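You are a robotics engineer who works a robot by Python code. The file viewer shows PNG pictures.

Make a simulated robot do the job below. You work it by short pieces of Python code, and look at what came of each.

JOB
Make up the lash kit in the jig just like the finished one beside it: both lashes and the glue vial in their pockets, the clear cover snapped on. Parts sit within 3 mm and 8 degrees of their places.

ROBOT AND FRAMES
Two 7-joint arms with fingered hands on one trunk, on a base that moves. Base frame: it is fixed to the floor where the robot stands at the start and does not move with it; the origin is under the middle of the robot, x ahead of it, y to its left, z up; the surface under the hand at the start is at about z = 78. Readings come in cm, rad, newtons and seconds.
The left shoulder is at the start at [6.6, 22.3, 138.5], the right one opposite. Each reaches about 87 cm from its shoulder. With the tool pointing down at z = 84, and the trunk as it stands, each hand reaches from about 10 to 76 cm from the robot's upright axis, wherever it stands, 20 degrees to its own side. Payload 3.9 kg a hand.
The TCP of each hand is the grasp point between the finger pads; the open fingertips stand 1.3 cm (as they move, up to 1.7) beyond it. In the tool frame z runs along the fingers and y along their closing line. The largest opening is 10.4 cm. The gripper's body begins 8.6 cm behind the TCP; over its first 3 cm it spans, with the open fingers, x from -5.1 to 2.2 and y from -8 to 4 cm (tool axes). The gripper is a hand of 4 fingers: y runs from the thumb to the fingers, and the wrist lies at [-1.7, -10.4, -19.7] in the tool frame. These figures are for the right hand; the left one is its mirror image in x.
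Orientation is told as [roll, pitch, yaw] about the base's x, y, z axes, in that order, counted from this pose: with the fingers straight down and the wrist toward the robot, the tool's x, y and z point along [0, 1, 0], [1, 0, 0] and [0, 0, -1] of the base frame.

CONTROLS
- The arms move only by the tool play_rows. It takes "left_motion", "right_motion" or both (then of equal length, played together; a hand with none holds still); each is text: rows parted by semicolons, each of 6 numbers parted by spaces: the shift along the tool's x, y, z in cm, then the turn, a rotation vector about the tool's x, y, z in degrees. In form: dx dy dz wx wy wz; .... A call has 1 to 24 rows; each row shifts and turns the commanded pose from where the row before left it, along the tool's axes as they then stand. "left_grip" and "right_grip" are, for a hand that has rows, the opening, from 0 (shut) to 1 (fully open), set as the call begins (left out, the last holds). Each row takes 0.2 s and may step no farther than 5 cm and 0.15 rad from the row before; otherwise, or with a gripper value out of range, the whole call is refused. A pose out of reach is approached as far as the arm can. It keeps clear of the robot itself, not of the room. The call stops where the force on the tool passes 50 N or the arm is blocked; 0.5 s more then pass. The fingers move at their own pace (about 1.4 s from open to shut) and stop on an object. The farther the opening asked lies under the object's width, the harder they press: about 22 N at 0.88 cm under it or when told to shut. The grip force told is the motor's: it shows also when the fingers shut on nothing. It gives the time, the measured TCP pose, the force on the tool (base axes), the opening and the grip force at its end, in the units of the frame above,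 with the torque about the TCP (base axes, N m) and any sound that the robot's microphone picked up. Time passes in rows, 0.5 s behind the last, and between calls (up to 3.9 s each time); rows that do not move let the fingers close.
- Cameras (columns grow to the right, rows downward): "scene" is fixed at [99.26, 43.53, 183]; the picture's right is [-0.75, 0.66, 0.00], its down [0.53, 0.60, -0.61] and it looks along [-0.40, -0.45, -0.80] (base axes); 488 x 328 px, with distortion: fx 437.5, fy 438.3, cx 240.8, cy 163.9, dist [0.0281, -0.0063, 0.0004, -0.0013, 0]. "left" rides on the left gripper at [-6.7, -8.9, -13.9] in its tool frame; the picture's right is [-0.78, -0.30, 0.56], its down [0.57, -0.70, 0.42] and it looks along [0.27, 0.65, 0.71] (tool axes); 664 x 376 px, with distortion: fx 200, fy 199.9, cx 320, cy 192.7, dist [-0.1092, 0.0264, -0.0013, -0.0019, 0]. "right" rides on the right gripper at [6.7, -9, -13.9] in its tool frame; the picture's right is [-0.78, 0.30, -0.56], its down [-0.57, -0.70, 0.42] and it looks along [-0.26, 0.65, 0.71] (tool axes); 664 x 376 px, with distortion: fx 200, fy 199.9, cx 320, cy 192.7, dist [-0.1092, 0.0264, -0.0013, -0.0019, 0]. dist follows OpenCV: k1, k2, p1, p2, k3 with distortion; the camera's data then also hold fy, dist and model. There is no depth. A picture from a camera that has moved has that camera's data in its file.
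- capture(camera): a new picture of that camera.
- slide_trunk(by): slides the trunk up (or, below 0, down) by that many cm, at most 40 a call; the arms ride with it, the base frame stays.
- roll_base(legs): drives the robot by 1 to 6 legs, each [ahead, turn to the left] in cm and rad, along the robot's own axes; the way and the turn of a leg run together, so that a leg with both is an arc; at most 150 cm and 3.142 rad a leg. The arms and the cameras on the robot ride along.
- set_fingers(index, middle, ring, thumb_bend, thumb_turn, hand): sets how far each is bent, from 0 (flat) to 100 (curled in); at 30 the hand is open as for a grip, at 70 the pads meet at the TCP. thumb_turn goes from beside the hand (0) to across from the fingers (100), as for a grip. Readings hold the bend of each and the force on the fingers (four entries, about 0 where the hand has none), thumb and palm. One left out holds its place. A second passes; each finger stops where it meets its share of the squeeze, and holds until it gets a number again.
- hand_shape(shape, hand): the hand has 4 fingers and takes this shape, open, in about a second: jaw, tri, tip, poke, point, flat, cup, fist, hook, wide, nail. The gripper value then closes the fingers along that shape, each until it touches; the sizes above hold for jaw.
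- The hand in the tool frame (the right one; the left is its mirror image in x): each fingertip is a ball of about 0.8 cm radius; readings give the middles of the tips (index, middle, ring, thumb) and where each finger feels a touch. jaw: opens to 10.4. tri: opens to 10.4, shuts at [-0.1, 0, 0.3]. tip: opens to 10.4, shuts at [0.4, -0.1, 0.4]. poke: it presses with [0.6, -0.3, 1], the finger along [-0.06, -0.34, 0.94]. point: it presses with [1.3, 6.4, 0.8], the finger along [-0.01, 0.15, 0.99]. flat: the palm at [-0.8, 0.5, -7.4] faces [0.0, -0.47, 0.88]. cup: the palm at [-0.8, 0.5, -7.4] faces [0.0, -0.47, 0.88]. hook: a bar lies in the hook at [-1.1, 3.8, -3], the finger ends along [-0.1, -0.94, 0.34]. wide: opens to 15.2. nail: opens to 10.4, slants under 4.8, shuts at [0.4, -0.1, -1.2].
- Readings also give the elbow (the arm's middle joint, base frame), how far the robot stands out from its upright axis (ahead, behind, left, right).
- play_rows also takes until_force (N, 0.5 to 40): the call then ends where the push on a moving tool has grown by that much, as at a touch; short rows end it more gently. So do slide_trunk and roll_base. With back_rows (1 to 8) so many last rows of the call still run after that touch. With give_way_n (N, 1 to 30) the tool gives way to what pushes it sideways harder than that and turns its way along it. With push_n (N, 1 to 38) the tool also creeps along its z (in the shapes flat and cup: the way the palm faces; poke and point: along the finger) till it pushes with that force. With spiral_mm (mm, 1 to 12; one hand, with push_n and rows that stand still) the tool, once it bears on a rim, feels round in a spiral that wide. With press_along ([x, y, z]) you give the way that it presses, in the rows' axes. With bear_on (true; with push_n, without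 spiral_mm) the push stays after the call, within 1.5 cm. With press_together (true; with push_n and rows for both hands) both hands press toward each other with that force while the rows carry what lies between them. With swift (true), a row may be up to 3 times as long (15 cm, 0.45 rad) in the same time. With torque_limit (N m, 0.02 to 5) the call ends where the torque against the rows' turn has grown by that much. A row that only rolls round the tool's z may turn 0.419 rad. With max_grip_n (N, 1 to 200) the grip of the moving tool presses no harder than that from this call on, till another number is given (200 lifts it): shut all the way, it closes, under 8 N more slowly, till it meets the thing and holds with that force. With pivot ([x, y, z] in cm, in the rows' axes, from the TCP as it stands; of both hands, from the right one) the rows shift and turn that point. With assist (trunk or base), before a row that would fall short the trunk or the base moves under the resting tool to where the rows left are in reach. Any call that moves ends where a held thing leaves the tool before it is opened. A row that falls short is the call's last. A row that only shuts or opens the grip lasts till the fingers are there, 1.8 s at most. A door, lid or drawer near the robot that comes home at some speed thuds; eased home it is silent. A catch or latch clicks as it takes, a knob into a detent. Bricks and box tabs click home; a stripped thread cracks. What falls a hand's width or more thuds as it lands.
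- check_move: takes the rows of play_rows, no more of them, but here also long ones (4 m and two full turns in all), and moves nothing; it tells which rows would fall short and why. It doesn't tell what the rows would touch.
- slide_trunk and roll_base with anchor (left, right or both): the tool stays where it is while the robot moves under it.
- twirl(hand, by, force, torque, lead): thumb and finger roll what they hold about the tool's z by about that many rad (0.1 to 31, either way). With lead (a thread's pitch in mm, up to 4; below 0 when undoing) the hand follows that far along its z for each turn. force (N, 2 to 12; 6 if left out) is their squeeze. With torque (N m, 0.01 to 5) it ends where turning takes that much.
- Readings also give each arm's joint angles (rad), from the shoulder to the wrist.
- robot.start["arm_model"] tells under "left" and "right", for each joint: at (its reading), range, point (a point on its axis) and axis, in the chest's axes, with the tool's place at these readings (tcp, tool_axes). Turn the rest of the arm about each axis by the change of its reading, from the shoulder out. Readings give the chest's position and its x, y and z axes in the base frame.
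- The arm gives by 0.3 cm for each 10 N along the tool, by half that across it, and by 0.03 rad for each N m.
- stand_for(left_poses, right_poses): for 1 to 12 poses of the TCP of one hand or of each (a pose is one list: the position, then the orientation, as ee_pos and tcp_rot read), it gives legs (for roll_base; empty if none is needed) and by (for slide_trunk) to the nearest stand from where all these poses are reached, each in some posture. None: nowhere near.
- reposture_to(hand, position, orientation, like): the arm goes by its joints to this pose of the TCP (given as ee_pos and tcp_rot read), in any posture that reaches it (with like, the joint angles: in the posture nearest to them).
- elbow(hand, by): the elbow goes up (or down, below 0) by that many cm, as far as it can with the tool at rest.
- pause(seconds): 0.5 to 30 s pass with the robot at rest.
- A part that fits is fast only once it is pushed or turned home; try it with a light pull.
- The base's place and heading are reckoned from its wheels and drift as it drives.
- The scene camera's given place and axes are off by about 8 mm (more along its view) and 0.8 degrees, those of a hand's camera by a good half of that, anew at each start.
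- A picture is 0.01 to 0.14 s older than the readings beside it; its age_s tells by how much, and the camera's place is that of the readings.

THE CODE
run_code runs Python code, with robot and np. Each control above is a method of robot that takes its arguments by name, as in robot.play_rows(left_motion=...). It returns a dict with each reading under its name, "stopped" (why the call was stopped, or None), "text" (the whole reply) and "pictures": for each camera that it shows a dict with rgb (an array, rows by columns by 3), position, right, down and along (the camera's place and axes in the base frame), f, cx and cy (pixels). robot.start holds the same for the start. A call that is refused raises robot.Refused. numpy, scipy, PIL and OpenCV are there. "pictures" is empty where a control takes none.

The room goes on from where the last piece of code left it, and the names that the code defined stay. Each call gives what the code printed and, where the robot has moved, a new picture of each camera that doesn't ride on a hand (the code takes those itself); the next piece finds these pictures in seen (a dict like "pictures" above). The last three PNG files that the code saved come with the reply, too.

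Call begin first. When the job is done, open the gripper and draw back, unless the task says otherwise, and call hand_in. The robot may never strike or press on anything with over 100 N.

Request:
begin()

```text
The code runs in /workdir/runs/start0.
time_s: 0.0
left_ee_pos: [42.52, 10.35, 106.68]
left_tcp_rot: [0.0, 0.0, 0.0]
left_wrist_force: [-0.5, -0.2, -0.6]
left_wrist_torque: [0.01, 0.02, 0.03]
left_width: 10.37
left_gripper_force: 0.0
left_shape: jaw
left_bend: [30.0, 30.0, 30.0, 30.0, 98.0]
left_finger forces: [0.0, 0.0, 0.1, 0.1, 0.1, 0.0]
left_fingertips: [[-1.17, 5.85, 0.26], [1.02, 6.02, 0.36], [3.42, 5.99, 0.0], [0.01, -6.01, 0.08]]
left_joint angles: [-0.175, 0.11, -0.635, 2.309, -0.349, -1.548, 0.497]
left_elbow: [4.23, 23.53, 109.64]
right_ee_pos: [44.57, -23.93, 102.37]
right_tcp_rot: [-0.001, 0.002, 0.0]
right_wrist_force: [-0.4, -1.0, -0.1]
right_wrist_torque: [0.0, 0.01, 0.0]
right_width: 10.35
right_gripper_force: 0.1
right_shape: jaw
right_bend: [30.0, 30.0, 30.0, 30.0, 98.0]
right_finger forces: [0.0, 0.0, 0.0, 0.0, 0.0, 0.0]
right_fingertips: [[1.24, 5.93, 0.19], [-1.12, 5.98, 0.32], [-3.5, 5.89, -0.06], [-0.01, -6.01, 0.01]]
right_joint angles: [-0.272, 0.318, -0.26, 2.297, 0.037, -1.332, 0.342]
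right_elbow: [1.37, -30.99, 111.06]
trunk travel left (down, up): [-83.8, 10.2]
robot x, y, heading: [-0.17, 0.29, 0.001]
stands out: [52.3, 23.5, 31.1, 36.9]
chest position: [-0.01, 0.07, 138.44]
chest axes: [[1.0, 0.0, -0.0001], [0.0, 1.0, 0.0], [0.0001, 0.0, 1.0]]
at 0 s; pictures: scene
```

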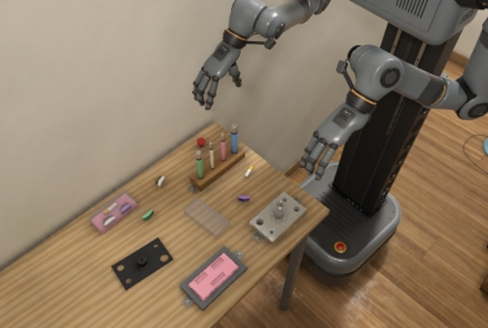

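```python
import cv2, numpy as np
from PIL import Image
print(robot.start.keys())
print(robot.start['arm_model'])
def save(name, rgb, scale=1, crop=None):
    im=rgb
    if crop: im=im[crop[1]:crop[3],crop[0]:crop[2]]
    im=cv2.resize(np.ascontiguousarray(im),None,fx=scale,fy=scale,interpolation=cv2.INTER_CUBIC)
    Image.fromarray(im).save(name)
s=robot.capture(camera='scene'); print(s.keys()); print(s['text'])
S=s['pictures']['scene']; print({k:v for k,v in S.items() if k!='rgb'})
save('s.png',S['rgb'],4,(60,110,340,328))
L=robot.capture(camera='left')['pictures']['left'];R=robot.capture(camera='right')['pictures']['right']
print({k:v for k,v in L.items() if k!='rgb'})
save('l.png',L['rgb'],2);save('r.png',R['rgb'],2)
```

```text
dict_keys(['stopped', 'text', 'time_s', 'left_ee_pos', 'left_tcp_rot', 'left_wrist_force', 'left_wrist_torque', 'left_width', 'left_gripper_force', 'left_shape', 'left_bend', 'left_finger forces', 'left_fingertips', 'left_joint angles', 'left_elbow', 'right_ee_pos', 'right_tcp_rot', 'right_wrist_force', 'right_wrist_torque', 'right_width', 'right_gripper_force', 'right_shape', 'right_bend', 'right_finger forces', 'right_fingertips', 'right_joint angles', 'right_elbow', 'trunk travel left (down, up)', 'robot x, y, heading', 'stands out', 'chest position', 'chest axes', 'pictures', 'arm_model'])
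{'left': {'at': [-0.17471, 0.11048, -0.63582, 2.30907, -0.34941, -1.54828, 0.49707], 'range': [[-1.15192, 2.96706], [-0.40143, 2.56563], [-2.56563, 2.56563], [0.03491, 2.51327], [-2.86234, 2.86234], [-2.00713, 2.00713], [-3.00197, 3.00197]], 'point': [[6.99, 15.36, 0.01], [6.63, 22.3, 0.04], [5.15, 23.22, -8.46], [4.12, 23.73, -28.89], [13.17, 17.66, -25.88], [32.09, 12.02, -12.27], [35.4, 12.02, -16.66]], 'axis': [[0.0, -0.9554, -0.2955], [0.9848, 0.0513, -0.1659], [0.1706, -0.1057, 0.9797], [-0.5584, -0.8295, 0.0077], [-0.7153, 0.4768, -0.5109], [-0.3808, -0.879, -0.2871], [-0.6019, 0.0, 0.7986]], 'slides': [False, False, False, False, False, False, False], 'tcp': [42.54, 10.34, -31.92], 'tool_axes': [[0.0, 1.0, 0.0], [1.0, 0.0, 0.0001], [0.0001, 0.0, -1.0]]}, 'right': {'at': [-0.27297, 0.31835, -0.26058, 2.2972, 0.03683, -1.33116, 0.34226], 'range': [[-1.15192, 2.96706], [-0.40143, 2.56563], [-2.56563, 2.56563], [0.03491, 2.51327], [-2.86234, 2.86234], [-2.00713, 2.00713], [-3.00197, 3.00197]], 'point': [[6.99, -15.35, 0.01], [6.43, -22.28, 0.08], [4.1, -24.9, -7.85], [1.41, -30.51, -27.34], [12.18, -27.3, -26.09], [34.07, -25.54, -16.47], [37.38, -25.54, -20.86]], 'axis': [[0.0, -0.9553, 0.2956], [-0.963, 0.0797, 0.2575], [-0.2695, -0.302, -0.9144], [0.2528, -0.9384, 0.2355], [0.8736, 0.326, 0.3613], [0.2679, -0.942, 0.202], [0.6019, -0.0001, -0.7986]], 'slides': [False, False, False, False, False, False, False], 'tcp': [44.52, -23.86, -36.12], 'tool_axes': [[0.0, 1.0, -0.0001], [1.0, 0.0, 0.0001], [0.0001, -0.0001, -1.0]]}}
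dict_keys(['stopped', 'text', 'taken', 'pictures'])
taken
{'position': array([ 99.26,  43.53, 183.  ]), 'right': array([-0.7484,  0.6633,  0.    ]), 'down': array([ 0.5276,  0.5953, -0.606 ]), 'along': array([-0.402 , -0.4535, -0.7955]), 'f': 437.5, 'cx': 240.8, 'cy': 163.9, 'fy': 438.3, 'dist': array([ 0.0281, -0.0063,  0.0004, -0.0013,  0.    ]), 'model': 'radial', 'age_s': 0.125}
{'position': array([ 33.82,   3.61, 120.57]), 'right': array([-0.2964, -0.7759, -0.5569]), 'down': array([-0.7016,  0.5726, -0.4243]), 'along': array([ 0.6481,  0.2649, -0.7141]), 'f': 200.0, 'cx': 320.0, 'cy': 192.7, 'fy': 199.9, 'dist': array([-0.1092,  0.0264, -0.0013, -0.0019,  0.    ]), 'model': 'radial', 'age_s': 0.128}
at 0 s; pictures: s.png, l.png, r.png
```

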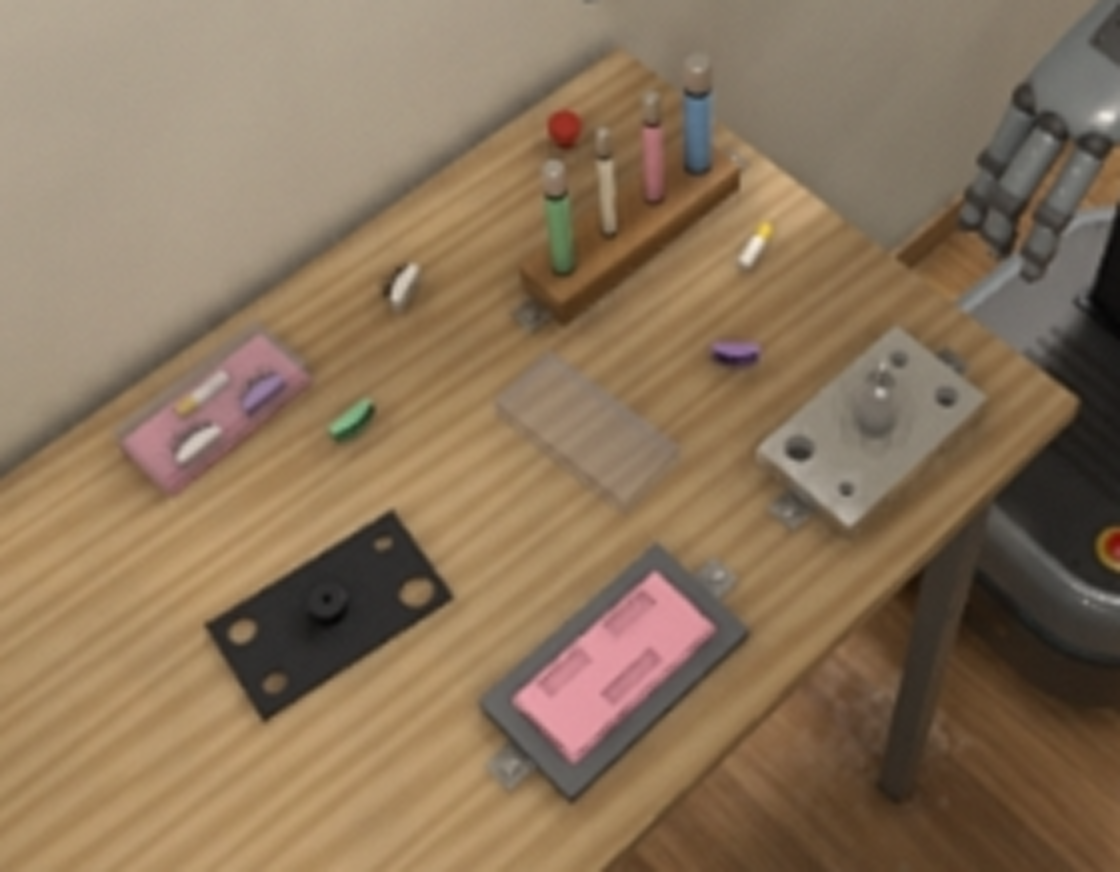

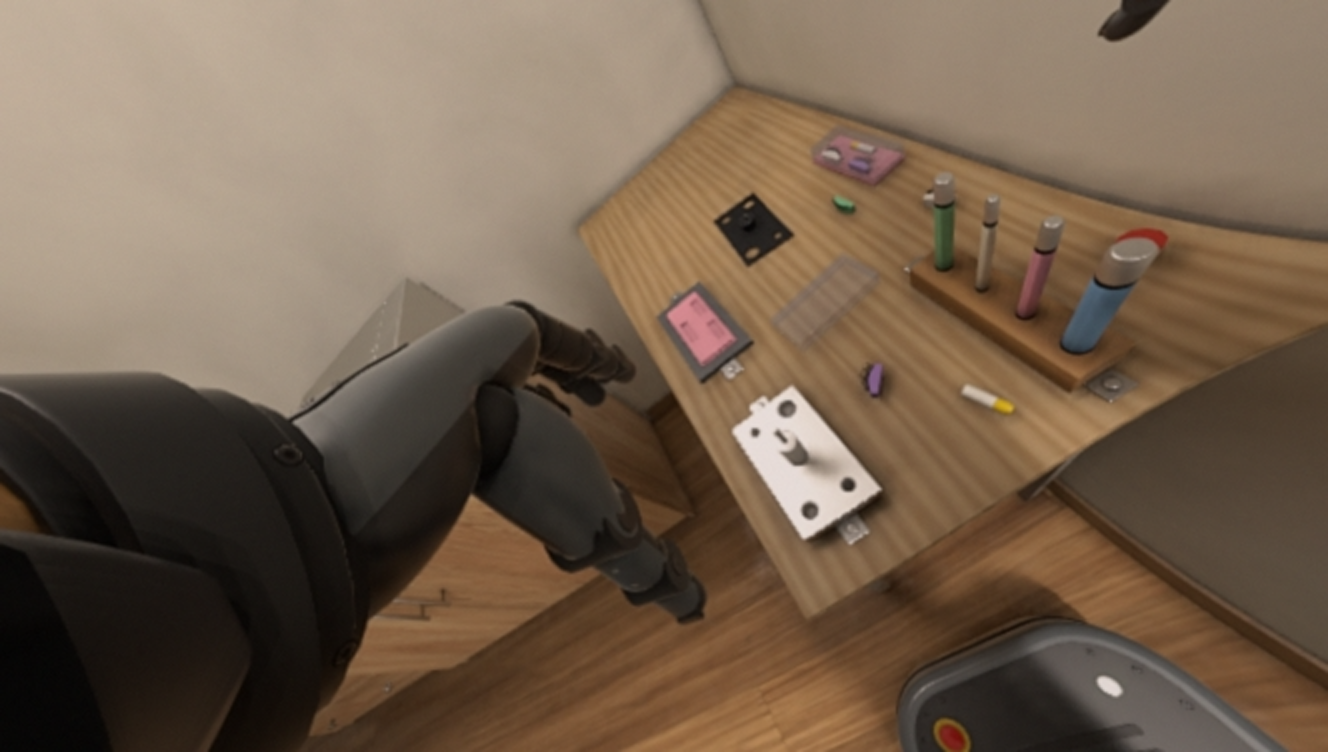

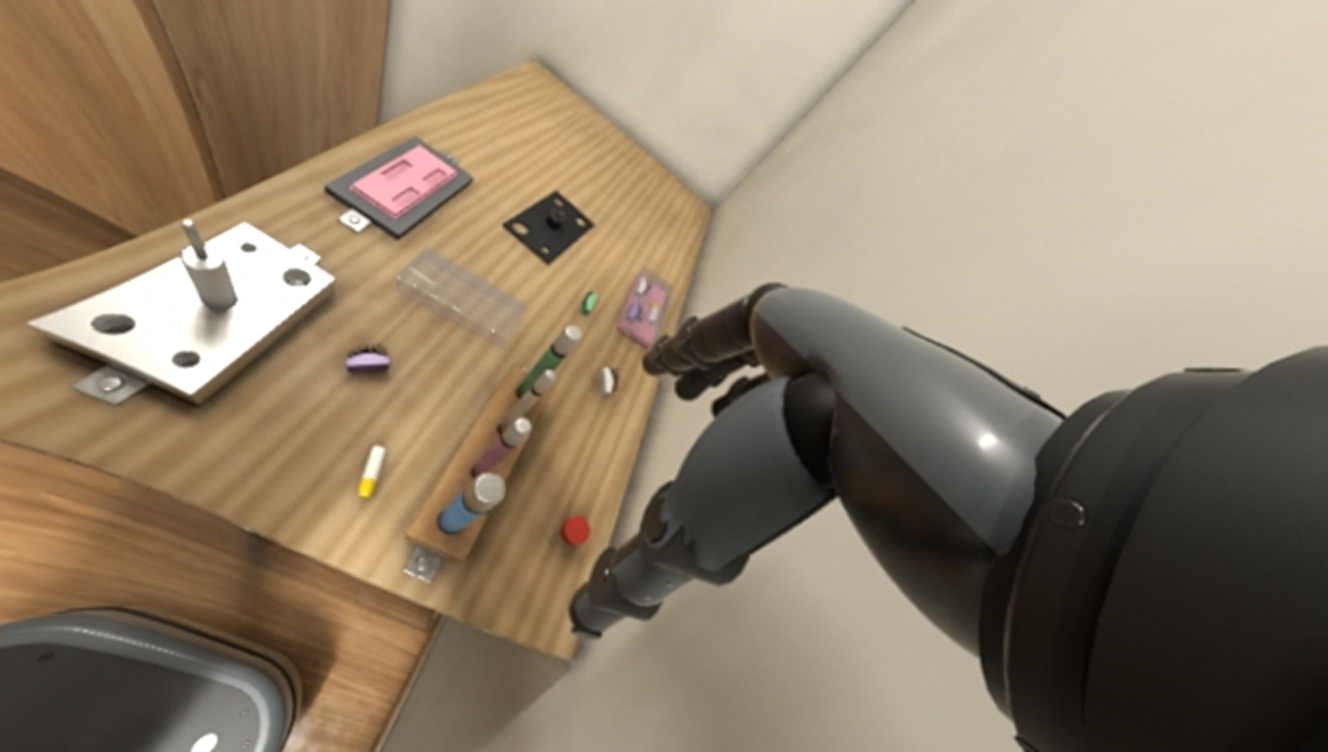

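```python
from scipy.spatial.transform import Rotation as Rot
def KD(P):
    K=np.array([[P['f'],0,P['cx']],[0,P.get('fy',P['f']),P['cy']],[0,0,1]]);return K,np.array(P.get('dist',np.zeros(5)),float)
def RC(P):
    M=np.array([P['right'],P['down'],P['along']],float)
    u,s,vt=np.linalg.svd(M);return u@vt
def proj(P,X):
    X=np.asarray(X,float);sh=X.shape[:-1]
    c=(X.reshape(-1,3)-np.array(P['position']))@RC(P).T
    K,d=KD(P)
    x=c[:,0]/c[:,2];y=c[:,1]/c[:,2];r2=x*x+y*y
    k=1+d[0]*r2+d[1]*r2**2+d[4]*r2**3
    xd=x*k+2*d[2]*x*y+d[3]*(r2+2*x*x);yd=y*k+d[2]*(r2+2*y*y)+2*d[3]*x*y
    uv=np.stack([K[0,0]*xd+K[0,2],K[1,1]*yd+K[1,2]],-1)
    uv[c[:,2]<=0.1]=-1e4
    return uv.reshape(sh+(2,))
def ray(P,uv):
    K,d=KD(P)
    n=cv2.undistortPointsIter(np.array(uv,float).reshape(-1,1,2),K,d,None,None,(3,100,1e-10)).reshape(-1,2)
    v=np.c_[n,np.ones(len(n))]@RC(P)
    return v/np.linalg.norm(v,axis=1,keepdims=True)
def onz(P,uv,z):
    v=ray(P,uv);p=np.array(P['position'])
    return p+v*((z-p[2])/v[:,2])[:,None]
def ortho(P,x0,x1,y0,y1,z,ppc=20,grid=5,name=None):
    # up = +x, left = +y
    xs=x1-(np.arange(int((x1-x0)*ppc))+.5)/ppc; ys=y1-(np.arange(int((y1-y0)*ppc))+.5)/ppc
    X,Y=np.meshgrid(xs,ys,indexing='ij')
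    uv=proj(P,np.stack([X,Y,np.full_like(X,z)],-1)).astype(np.float32)
    im=cv2.remap(P['rgb'],uv[...,0],uv[...,1],cv2.INTER_CUBIC)
    if grid:
        ov=im.copy()
        for x in np.arange(np.ceil(x0/grid)*grid,x1,grid):
            r=int((x1-x)*ppc);cv2.line(ov,(0,r),(im.shape[1],r),(0,255,255),1);cv2.putText(im,'%g'%x,(2,r-2),0,.45,(255,255,0),1);cv2.putText(ov,'%g'%x,(2,r-2),0,.45,(255,255,0),1)
        for y in np.arange(np.ceil(y0/grid)*grid,y1,grid):
            c=int((y1-y)*ppc);cv2.line(ov,(c,0),(c,im.shape[0]),(0,255,255),1);cv2.putText(im,'%g'%y,(c+2,12),0,.45,(255,255,0),1);cv2.putText(ov,'%g'%y,(c+2,12),0,.45,(255,255,0),1)
        im=cv2.addWeighted(im,.7,ov,.3,0)
    if name: Image.fromarray(im).save(name)
    return im
S0,L0,R0=S,L,R
ortho(S,25,95,-45,20,78,15,name='s.png');ortho(L,25,95,-45,20,78,15,name='l.png');ortho(R,25,95,-45,20,78,15,name='r.png')
```

```text
at 0 s; pictures: s.png, l.png, r.png
```

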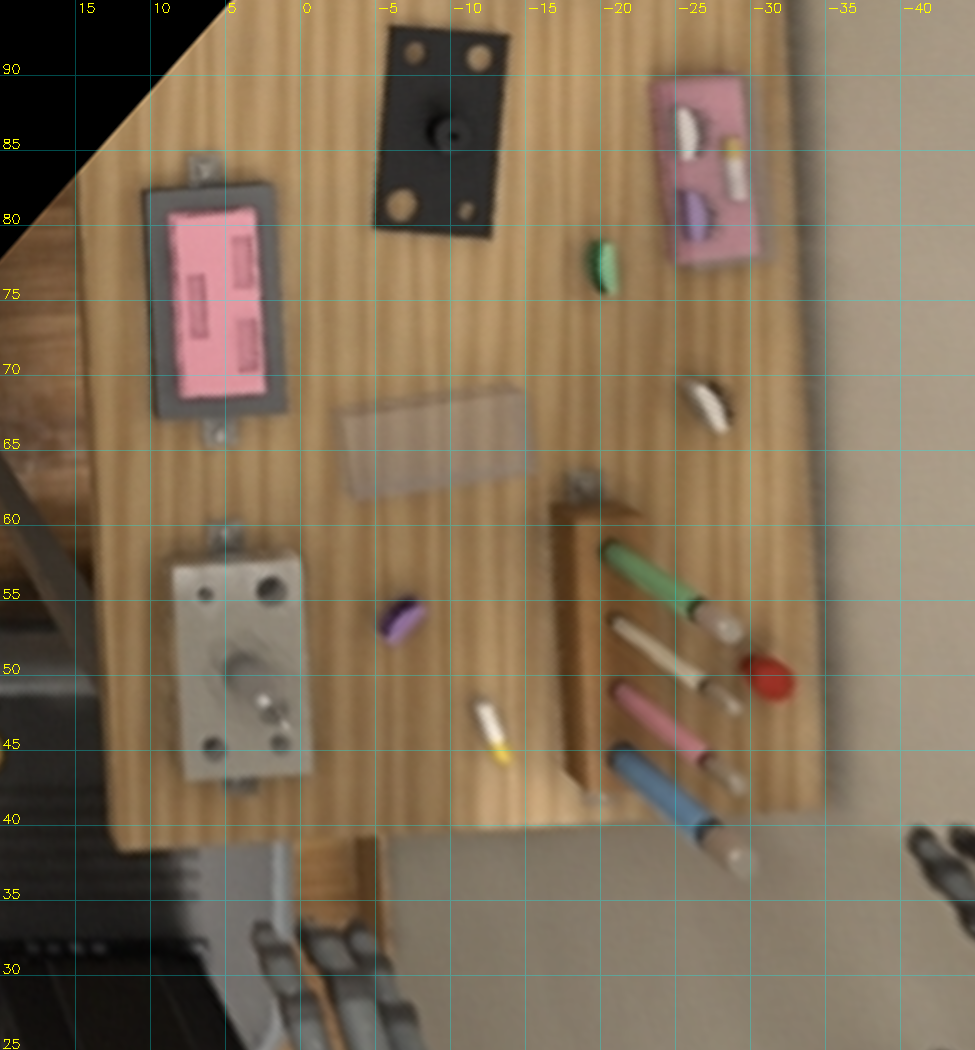

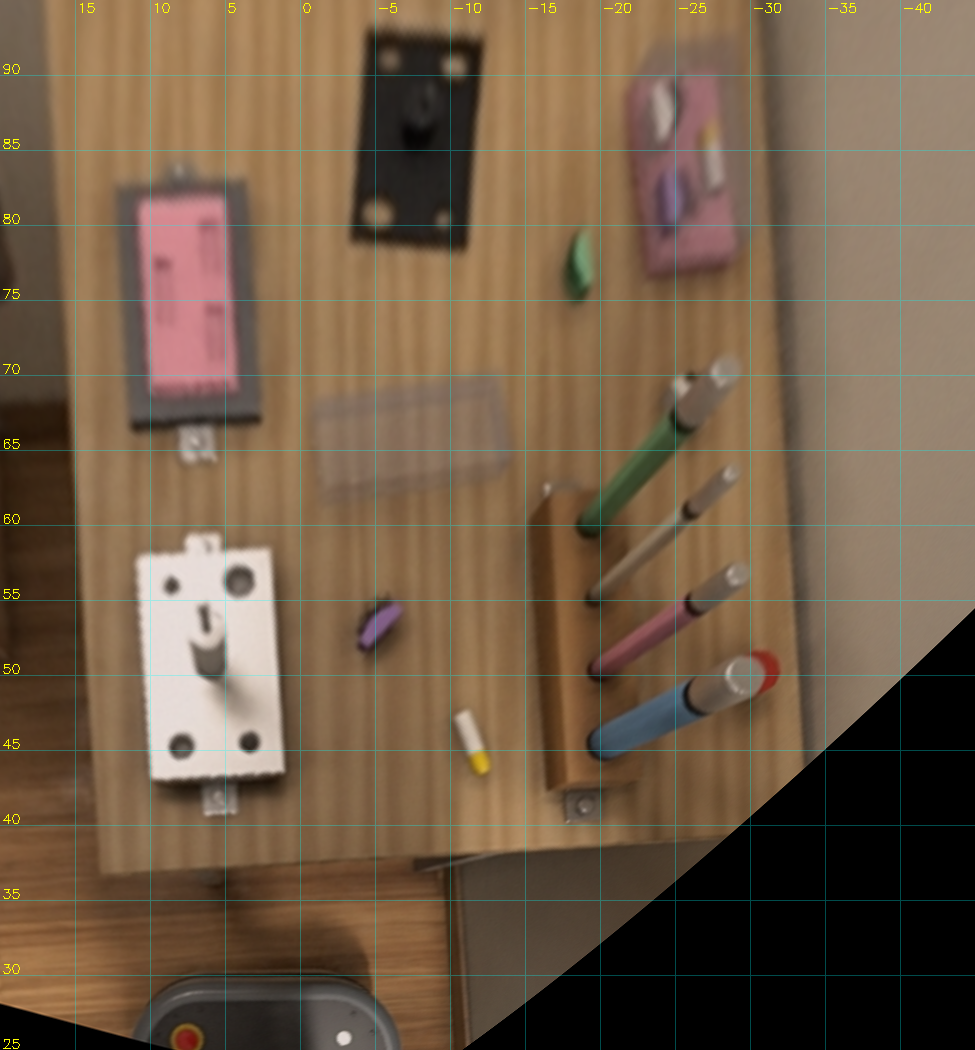

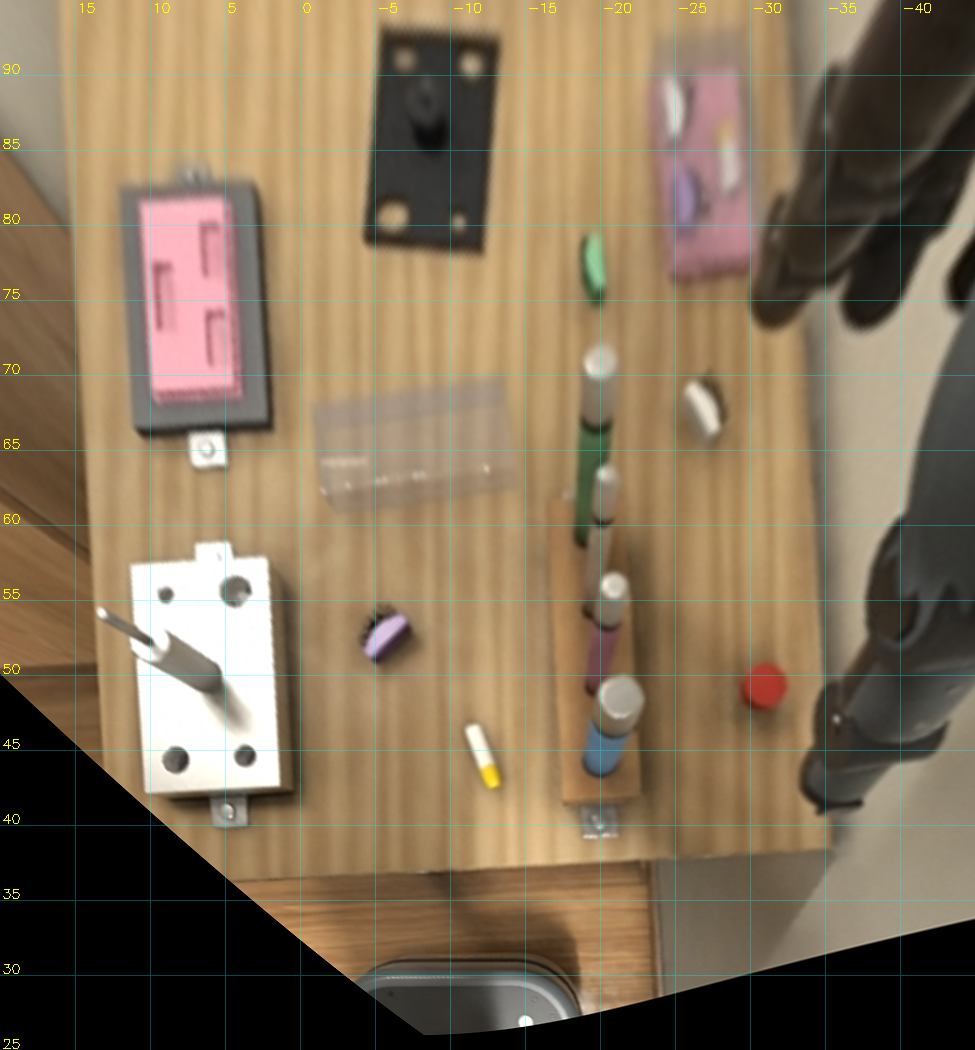

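```python
ortho(S0,-60,130,-80,110,0,5,grid=10,name='s.png');ortho(L0,-60,160,-80,140,0,4.5,grid=10,name='l.png');ortho(R0,-60,160,-80,140,0,4.5,grid=10,name='r.png')
for nm,kw in [('L jig yaw0',dict(left_poses=[[75,7,80,0,0,0]])),('L jig -90',dict(left_poses=[[75,7,80,0,0,-1.57]])),('R jig 90',dict(right_poses=[[75,7,80,0,0,1.57]])),('R white',dict(right_poses=[[68,-27,79,0,0,-1.2]])),('L white',dict(left_poses=[[68,-27,79,0,0,-1.2]]))]:
    try: print(nm,robot.stand_for(**kw)['text'])
    except Exception as e: print(nm,e)
```

```text
L jig yaw0 legs: [[0.0, -0.785], [10.61, 0.0], [0.0, 0.785]]
by: -30.0
L jig -90 legs: [[7.5, 0.0], [0.0, -1.047]]
by: -20.0
R jig 90 legs: [[0.0, 0.927], [37.5, 0.0], [0.0, -0.665]]
by: -20.0
R white legs: [[7.5, 0.0]]
by: -30.0
L white legs: [[7.5, 0.0], [0.0, -1.047]]
by: -10.0
at 0 s; pictures: scene, s.png, l.png, r.png
```

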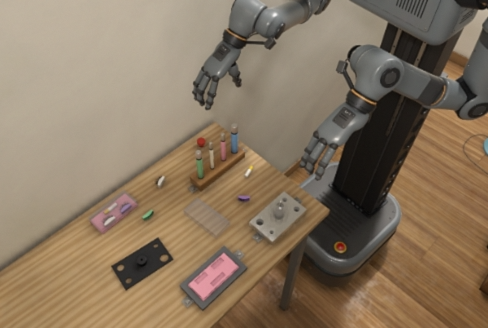

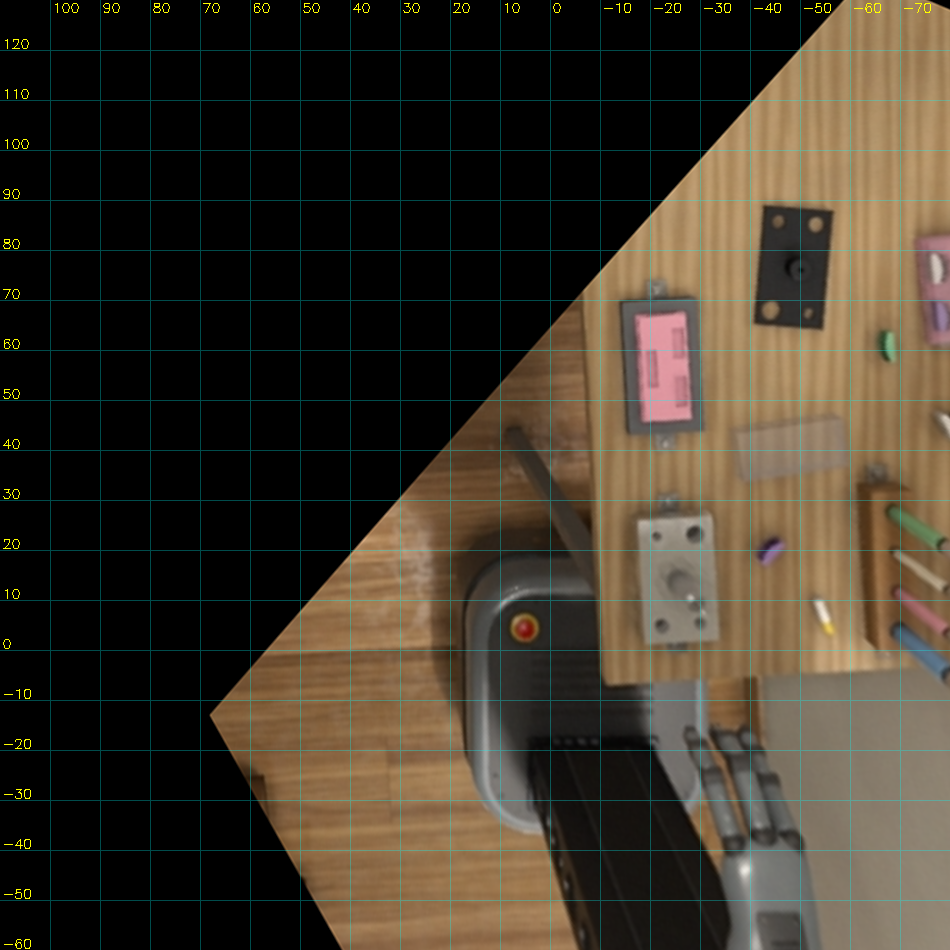

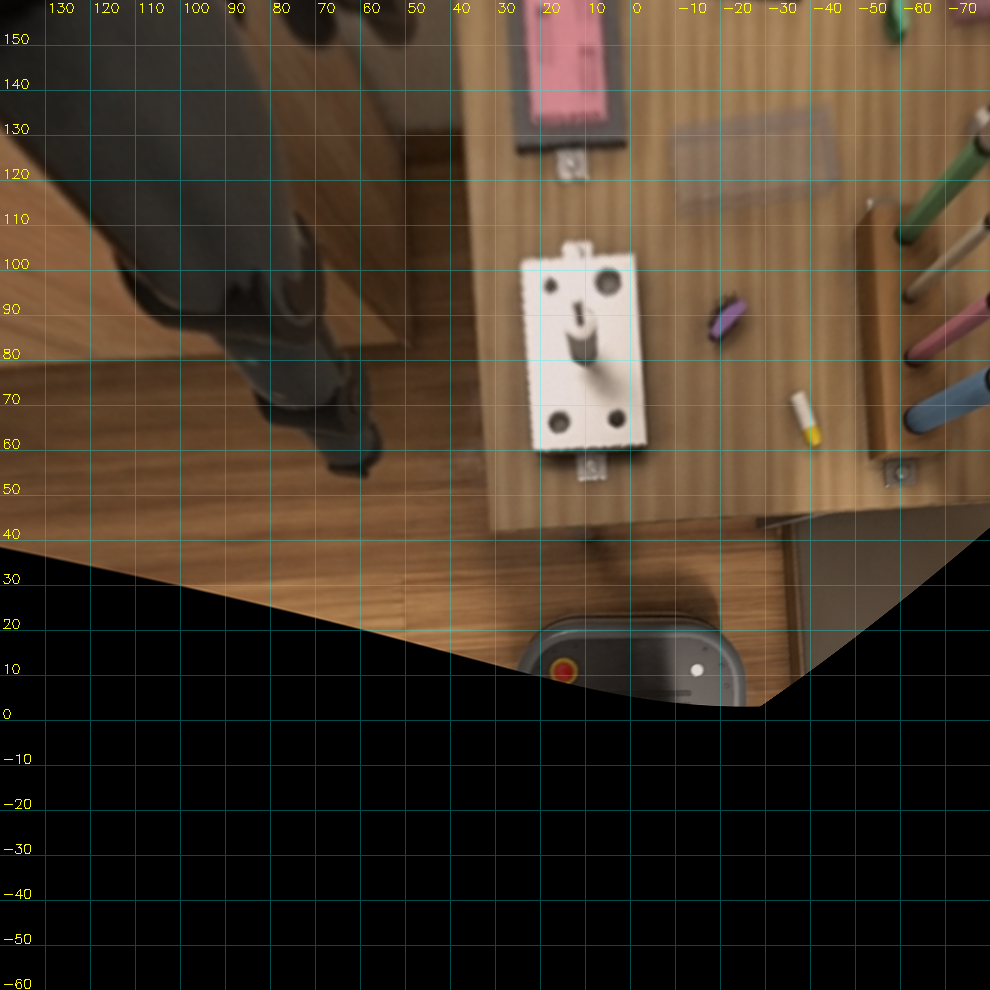

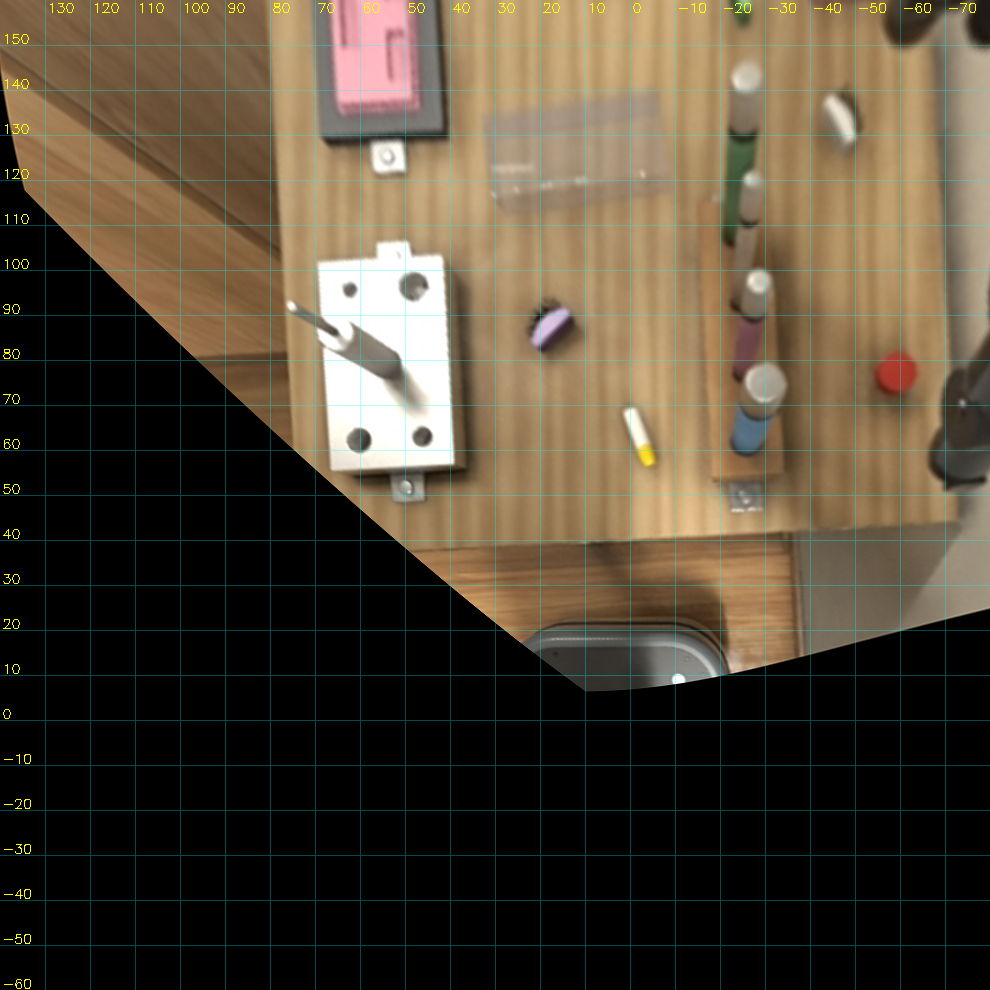

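```python
from scipy.optimize import least_squares
AM=robot.start['arm_model']
R00=np.array([[0,1,0],[1,0,0],[0,0,-1.]]).T  # columns = tool axes
def rpy2R(r): return Rot.from_euler('xyz',r).as_matrix()@R00
def R2rpy(R): return Rot.from_matrix(R@R00.T).as_euler('xyz')
def Ryaw(deg): return rpy2R([0,0,np.radians(deg)])
def fk(h,q):
    m=AM[h];Rm=np.eye(3);t=np.zeros(3);pts=[]
    for i in range(7):
        a=np.array(m['axis'][i]);a/=np.linalg.norm(a);p=np.array(m['point'][i])
        pts.append(Rm@p+t)
        Ri=Rot.from_rotvec(a*(q[i]-m['at'][i])).as_matrix()
        t=Rm@(p-Ri@p)+t;Rm=Rm@Ri
    return Rm@np.array(m['tcp'])+t,Rm@np.array(m['tool_axes']).T,np.array(pts)
def ik(h,pos,R,chest,head=0,q0=None,n=1,seed=0):
    Rh=Rot.from_euler('z',head).as_matrix()
    p=Rh.T@(np.array(pos)-np.array(chest));Rt=Rh.T@R
    rg=np.array(AM[h]['range']);lo=rg[:,0]+.03;hi=rg[:,1]-.03
    rs=np.random.RandomState(seed);out=[]
    for k in range(n):
        qs=np.clip(np.array(q0 if q0 is not None else AM[h]['at']),lo+1e-3,hi-1e-3) if k==0 else lo+(hi-lo)*rs.rand(7)
        def f(q):
            a,b,_=fk(h,q);return np.r_[a-p,20*Rot.from_matrix(b@Rt.T).as_rotvec(),0.02*(q-qs)]
        r=least_squares(f,qs,bounds=(lo,hi),max_nfev=60)
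        e=np.linalg.norm(r.fun[:6]);pts=fk(h,r.x)[2]@Rh.T+np.array(chest)
        out.append((e,r.x,pts))
    return out
np.set_printoptions(precision=2,suppress=True,linewidth=160)
tasks=[('right','white pick',[68,-26,79],-60),('right','white mid',[70,-8,92],10),('right','white place',[71.5,5.5,80],92),('right','purple pick',[53,-5.5,79],45),('right','purple place',[78,6,80],92),('left','vial pick',[45,-12,79],-69),('left','vial place',[75,9,80],-88),('left','cover pick',[65,-8,79],7),('left','cover place',[75,7,80],-88),('left','purple pick',[53,-5.5,79],-135),('left','purple place',[78,6,80],-88),('left','white pick',[68,-26,79],-60)]
for chest,head in [([14,10,122],0),([16,20,122],-0.3)]:
    print(chest,head)
    q={'left':None,'right':None}
    for h,nm,p,y in tasks:
        e,qq,pts=ik(h,p,Ryaw(y),chest,head,q[h])[0];q[h]=qq
        print(h,nm,'%.2f'%e,qq,'elbow',pts[3])
```

```text
[14, 10, 122] 0
right white pick 0.00 [ 0.1   0.19 -0.12  1.62 -0.39 -1.45  1.2 ] elbow [ 27.08 -17.41  94.01]
right white mid 0.00 [ 0.22  0.35 -0.3   2.04  0.24 -1.48  0.32] elbow [ 30.41 -20.99  95.81]
right white place 0.00 [ 0.67  0.43 -0.66  1.35  1.27 -1.27 -1.01] elbow [ 41.97 -20.28 102.66]
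right purple pick 0.00 [-0.28  0.69 -0.48  2.27  0.53 -1.01 -0.14] elbow [ 15.37 -29.53  99.24]
right purple place 0.00 [ 0.91  0.25 -0.6   0.85  1.31 -1.27 -1.23] elbow [ 46.84 -13.86 106.8 ]
left vial pick 0.00 [ 0.08 -0.07 -1.16  1.71  0.05 -1.16 -0.01] elbow [24.44 27.44 93.54]
left vial place 0.00 [ 0.74  0.13 -0.47  1.08  1.01 -1.31 -1.04] elbow [ 43.48  31.86 102.52]
left cover pick 0.00 [ 0.51 -0.29 -0.97  1.07 -0.36 -1.36  1.32] elbow [34.47 20.62 98.7 ]
left cover place 0.00 [ 0.84  0.23 -0.72  1.07  1.23 -1.16 -0.95] elbow [ 45.37  33.6  104.75]
left purple pick 0.00 [ 0.75  0.11 -1.04  1.42  1.3  -1.39 -1.19] elbow [ 42.58  30.26 101.71]
left purple place 0.00 [ 1.02  0.16 -0.79  0.75  1.39 -1.1  -1.08] elbow [ 47.93  29.91 108.59]
left white pick 3.32 [ 1.33 -0.37 -1.79  0.57  1.25 -0.4   0.49] elbow [ 43.09  14.1  112.27]
[16, 20, 122] -0.3
right white pick 0.00 [ 0.35  0.11 -0.14  1.33 -0.37 -1.28  1.02] elbow [27.97 -9.14 95.89]
right white mid 0.00 [ 0.39  0.23 -0.32  1.84  0.35 -1.45  0.07] elbow [ 28.36 -11.99  96.84]
right white place 0.00 [ 0.86  0.24 -0.74  1.06  1.35 -1.36 -1.27] elbow [ 39.41 -11.77 105.23]
right purple pick 0.00 [-0.07  0.61 -0.45  2.12  0.81 -1.15 -0.49] elbow [ 11.95 -18.37  97.47]
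right purple place 1.36 [ 1.21  0.01 -0.83  0.36  1.59 -1.24 -1.57] elbow [ 45.19  -3.85 112.9 ]
left vial pick 0.00 [ 0.11 -0.17 -1.06  1.57 -0.12 -1.13  0.22] elbow [31.3  30.78 94.24]
left vial place 0.00 [ 0.49  0.25 -0.37  1.42  0.86 -1.3  -0.79] elbow [46.8  38.56 98.39]
left cover pick 0.00 [ 0.55 -0.29 -0.83  1.   -0.41 -1.45  1.48] elbow [39.91 23.74 99.41]
left cover place 0.00 [ 0.57  0.36 -0.56  1.39  1.   -1.17 -0.68] elbow [ 49.41  40.19 100.45]
left purple pick 0.00 [ 0.63  0.13 -0.9   1.46  1.12 -1.35 -1.02] elbow [47.59 33.02 99.66]
left purple place 0.00 [ 0.69  0.33 -0.57  1.21  1.06 -1.14 -0.75] elbow [ 51.52  37.95 102.41]
left white pick 3.30 [ 1.36 -0.37 -2.03  0.38  1.5  -0.37  0.64] elbow [ 45.22  15.44 112.31]
at 0 s; pictures: none, as the robot has not moved
```

```python
def tri(obs):
    A=np.zeros((3,3));b=np.zeros(3);rs=[]
    for P,uv in obs:
        v=ray(P,[uv])[0];p=np.array(P['position']);M=np.eye(3)-np.outer(v,v);A+=M;b+=M@p;rs.append((M,p))
    X=np.linalg.solve(A,b);return X,[round(float(np.linalg.norm(M@(X-p))),2) for M,p in rs]
for nm,l,r in [('green',(944,180),(571,335)),('cream',(992,200),(548,376)),('pink',(1052,224),(522,427)),('blue',(1132,252),(488,488)),('post',(778,433),(187,222)),('corner',(809,617),None),('plate hole',(752,253),(519,229))]:
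    if r: print(nm,tri([(L0,np.array(l)/2-.25),(R0,np.array(r)/2-.25)]))
last=dict(robot.start)
def upd(r):
    global last
    for k,v in r.items():
        if k!='pictures': last[k]=v
    return r
def show(r,h=None):
    for hh in ([h] if h else ['left','right']):
        print(hh,'pos',r[hh+'_ee_pos'],'rot',np.degrees(r[hh+'_tcp_rot']),'F',r[hh+'_wrist_force'],'w',r[hh+'_width'],'gf',r[hh+'_gripper_force'],'elbow',r[hh+'_elbow'])
    print('stopped',r['stopped'],'base',r['robot x, y, heading'],'chest',r['chest position'],'t',r['time_s'])
r=upd(robot.roll_base(legs=[[0,1.2],[11.5,0]]));show(r);print(r['text'])
```

```text
green (array([ 59.51, -19.13,  90.03]), [0.14, 0.14])
cream (array([ 54.71, -19.4 ,  89.95]), [0.24, 0.24])
pink (array([ 49.86, -19.81,  89.8 ]), [0.32, 0.32])
blue (array([ 44.79, -19.96,  90.11]), [0.4, 0.4])
post (array([49.63,  5.76, 87.43]), [0.08, 0.08])
plate hole (array([82.8 , -5.58, 75.93]), [0.08, 0.08])
left pos [12.49, 53.77, 106.65] rot [ 0.06  0.06 66.35] F [0.3, -0.5, -1.1] w 10.37 gf 0.0 elbow [-15.48, 24.02, 109.43]
right pos [44.54, 41.93, 102.35] rot [-0.06  0.   66.29] F [0.6, -0.5, 0.1] w 10.36 gf 0.0 elbow [33.35, -0.23, 111.25]
stopped None base [5.04, 10.61, 1.16] chest [4.73, 10.72, 138.48] t 4.8
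time_s: 4.8
left_ee_pos: [12.49, 53.77, 106.65]
left_tcp_rot: [0.001, 0.001, 1.158]
left_wrist_force: [0.3, -0.5, -1.1]
left_wrist_torque: [0.02, 0.01, 0.0]
left_width: 10.37
left_gripper_force: 0.0
left_shape: jaw
left_bend: [30.0, 30.0, 30.0, 30.0, 98.0]
left_finger forces: [0.0, 0.0, 0.0, 0.1, 0.0, 0.0]
left_fingertips: [[-1.17, 5.85, 0.26], [1.02, 6.02, 0.36], [3.42, 5.99, 0.0], [0.01, -6.01, 0.08]]
left_joint angles: [-0.175, 0.11, -0.635, 2.307, -0.349, -1.548, 0.497]
left_elbow: [-15.48, 24.02, 109.43]
right_ee_pos: [44.54, 41.93, 102.35]
right_tcp_rot: [-0.001, 0.0, 1.157]
right_wrist_force: [0.6, -0.5, 0.1]
right_wrist_torque: [0.0, -0.03, -0.02]
right_width: 10.36
right_gripper_force: 0.0
right_shape: jaw
right_bend: [30.0, 30.0, 30.0, 30.0, 98.0]
right_finger forces: [0.0, 0.0, 0.1, 0.0, 0.1, 0.0]
right_fingertips: [[1.24, 5.93, 0.19], [-1.12, 5.98, 0.32], [-3.49, 5.94, 0.0], [-0.01, -6.01, 0.01]]
right_joint angles: [-0.274, 0.318, -0.26, 2.297, 0.037, -1.332, 0.342]
right_elbow: [33.35, -0.23, 111.25]
trunk travel left (down, up): [-83.8, 10.2]
robot x, y, heading: [5.04, 10.61, 1.16]
stands out: [52.2, 23.5, 31.1, 36.9]
chest position: [4.73, 10.72, 138.48]
chest axes: [[0.4016, 0.9158, 0.0005], [-0.9158, 0.4016, 0.0001], [-0.0002, -0.0005, 1.0]]
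at 5 s; pictures: scene
```

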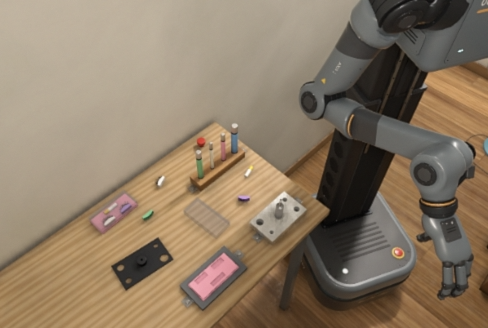

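```python
r=upd(robot.roll_base(legs=[[0,-1.17],[8.5,0]]));show(r)
def cap(c): return robot.capture(camera=c)['pictures'][c]
L1=cap('left');R1=cap('right');save('l.png',L1['rgb'],2);save('r.png',R1['rgb'],2)
```

```text
left pos [56.43, 21.19, 106.4] rot [0.   0.23 0.11] F [-0.1, -0.6, 0.8] w 10.37 gf 0.1 elbow [17.62, 34.71, 109.68]
right pos [58.49, -13.07, 102.14] rot [0.   0.29 0.11] F [0.3, -0.1, 0.1] w 10.36 gf 0.0 elbow [15.12, -19.61, 111.3]
stopped None base [13.43, 10.67, -0.001] chest [13.98, 10.77, 138.36] t 9.2
at 9 s; pictures: scene, l.png, r.png
```

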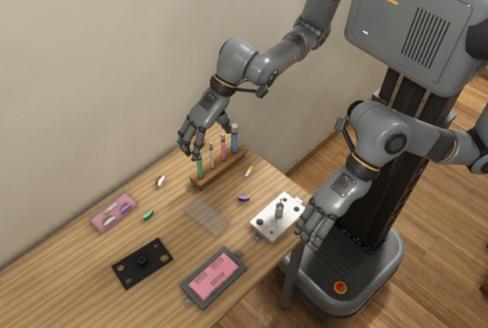

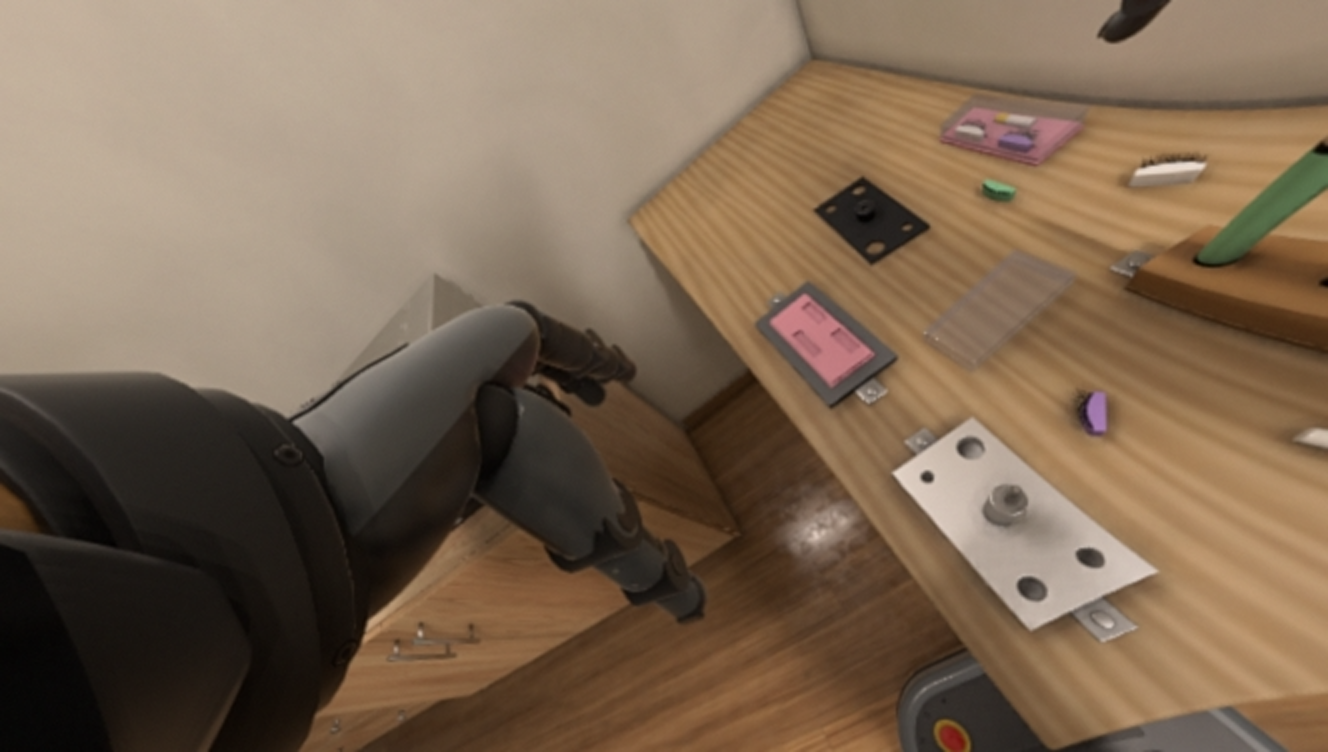

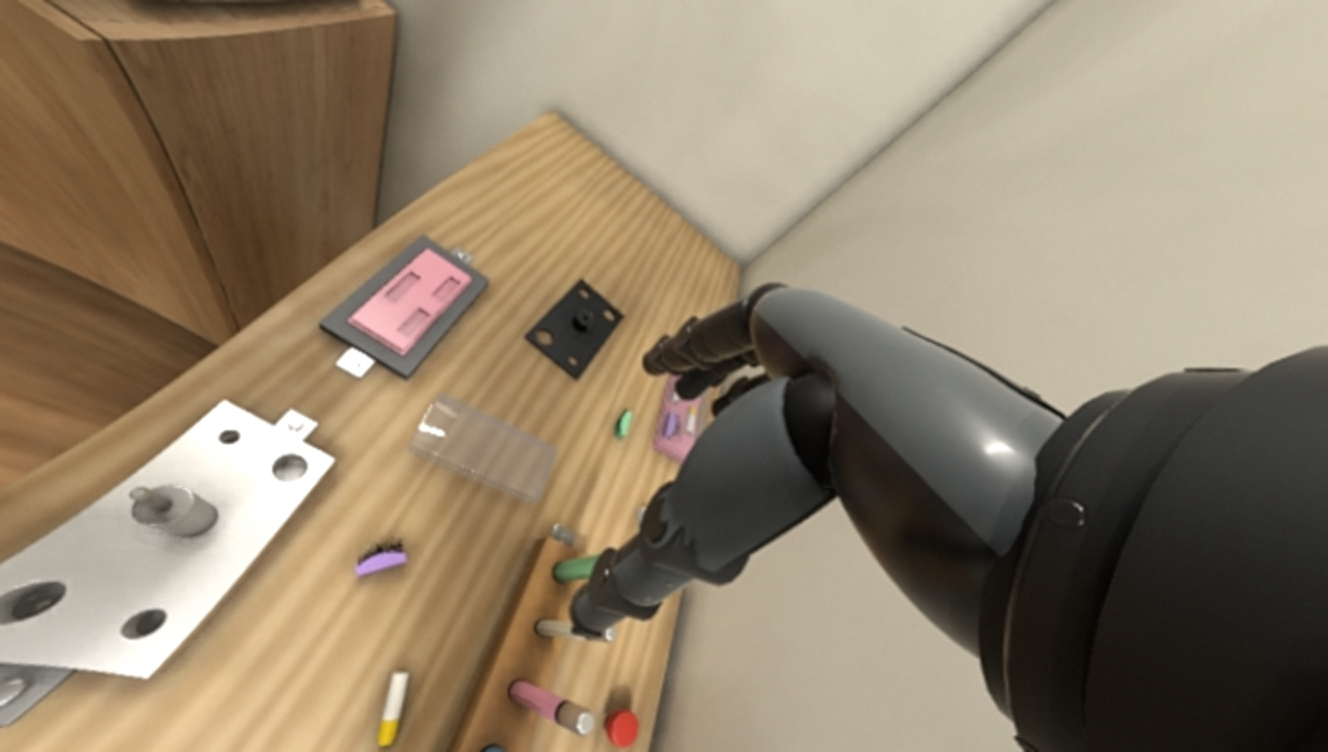

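```python
def pose(h): return np.array(last[h+'_ee_pos'],float),rpy2R(last[h+'_tcp_rot'])
def mkrows(p0,R0_,p1,R1_,step=3.0,rstep=7.0,n=None):
    rv=Rot.from_matrix(R0_.T@R1_).as_rotvec()
    if n is None: n=int(max(1,np.ceil(np.linalg.norm(p1-p0)/step),np.ceil(np.degrees(np.linalg.norm(rv))/rstep)))
    rows=[];R=R0_.copy();dR=Rot.from_rotvec(rv/n).as_matrix()
    for i in range(n):
        rows.append(np.r_[R.T@((p1-p0)/n),np.degrees(rv/n)]);R=R@dR
    return rows
def txt(rows): return '; '.join(' '.join('%.4f'%v for v in r) for r in rows)
def play(h,rows,grip=None,**kw):
    a={h+'_motion':txt(rows)}
    if grip is not None: a[h+'_grip']=grip
    return upd(robot.play_rows(**a,**kw))
def goto(h,pos=None,R=None,step=3.0,rstep=7.0,grip=None,check=False,**kw):
    p0,R0_=pose(h)
    p1=p0 if pos is None else np.array(pos,float)
    if R is None: R=R0_
    elif np.isscalar(R): R=Ryaw(R)
    rows=mkrows(p0,R0_,p1,R,step,rstep)
    if check:
        print(robot.check_move(**{h+'_motion':txt(rows[:24])})['text']);return
    for i in range(0,len(rows),24):
        r=play(h,rows[i:i+24],grip if i==0 else None,**kw)
        if r['stopped']: print('STOPPED',r['stopped']);break
    return r
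def still(h,n=2,grip=None,**kw): return play(h,[np.zeros(6)]*n,grip,**kw)
r=upd(robot.hand_shape(shape='nail',hand='right'));print(r['right_fingertips'],r['right_width'])
r=upd(robot.hand_shape(shape='nail',hand='left'));print(r['left_fingertips'],r['left_width'])
for g in [0.4,0.25]:
    r=upd(robot.play_rows(left_motion=txt([np.zeros(6)]*5),right_motion=txt([np.zeros(6)]*5),left_grip=g,right_grip=g))
    print(g,r['right_fingertips'],r['right_width'],r['left_fingertips'],r['left_width'])
goto('right',[74,-17,98],-60,check=True)
```

```text
[[1.21, 5.79, 0.3], [-1.16, -0.31, -4.15], [-2.94, -0.69, -5.03], [-0.01, -6.01, 0.01]] 9.83
[[-1.21, 5.72, 0.3], [1.12, -0.29, -4.19], [2.95, -0.8, -4.86], [0.01, -6.01, 0.08]] 9.84
0.4 [[1.02, 2.7, -1.22], [-1.0, -0.45, -4.63], [-3.01, -0.71, -5.43], [0.07, -2.81, -1.37]] 4.1 [[-0.95, 2.71, -1.28], [1.09, -0.4, -4.57], [3.02, -0.74, -5.44], [0.0, -2.87, -1.31]] 4.11
0.25 [[0.89, 1.97, -1.24], [-1.08, -0.31, -4.49], [-3.01, -0.71, -5.43], [0.06, -2.18, -1.24]] 2.75 [[-0.84, 1.91, -1.2], [1.11, -0.28, -4.58], [3.02, -0.74, -5.44], [-0.17, -2.17, -1.31]] 2.73
every row is in reach
right fingertips at the last pose, as now bent (base frame): [[75.9, -18.3, 99.2], [73.0, -17.3, 102.6], [71.2, -17.9, 103.4], [73.1, -15.1, 99.3]]
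at 15 s; pictures: scene
```

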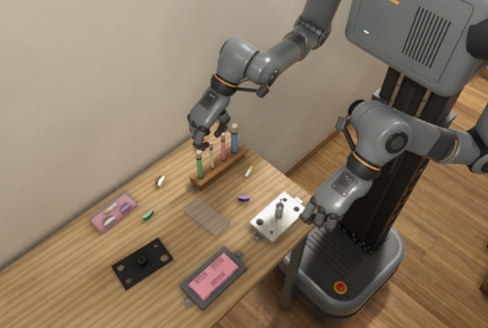

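```python
r=goto('right',[74,-17,98],-60);show(r,'right')
Ra=cap('right')
r=goto('right',[75,-21,88],-65);show(r,'right')
Rb=cap('right');save('r.png',Rb['rgb'],2);save('ra.png',Ra['rgb'],2)
ortho(Rb,74,94,-34,-16,79,45,grid=2,name='o.png')
```

```text
right pos [74.12, -16.64, 97.83] rot [ -0.11   0.11 -59.87] F [0.2, -0.1, 0.2] w 2.75 gf 0.1 elbow [34.11, -15.93, 112.82]
stopped None base [13.4, 10.67, -0.001] chest [13.48, 10.76, 138.55] t 17.4
right pos [74.81, -21.19, 88.11] rot [ -0.06   0.11 -64.86] F [-0.2, -0.8, 0.0] w 2.75 gf 0.0 elbow [34.91, -15.57, 113.25]
stopped None base [13.4, 10.67, -0.001] chest [13.53, 10.72, 138.55] t 18.7
at 19 s; pictures: scene, r.png, ra.png, o.png
```

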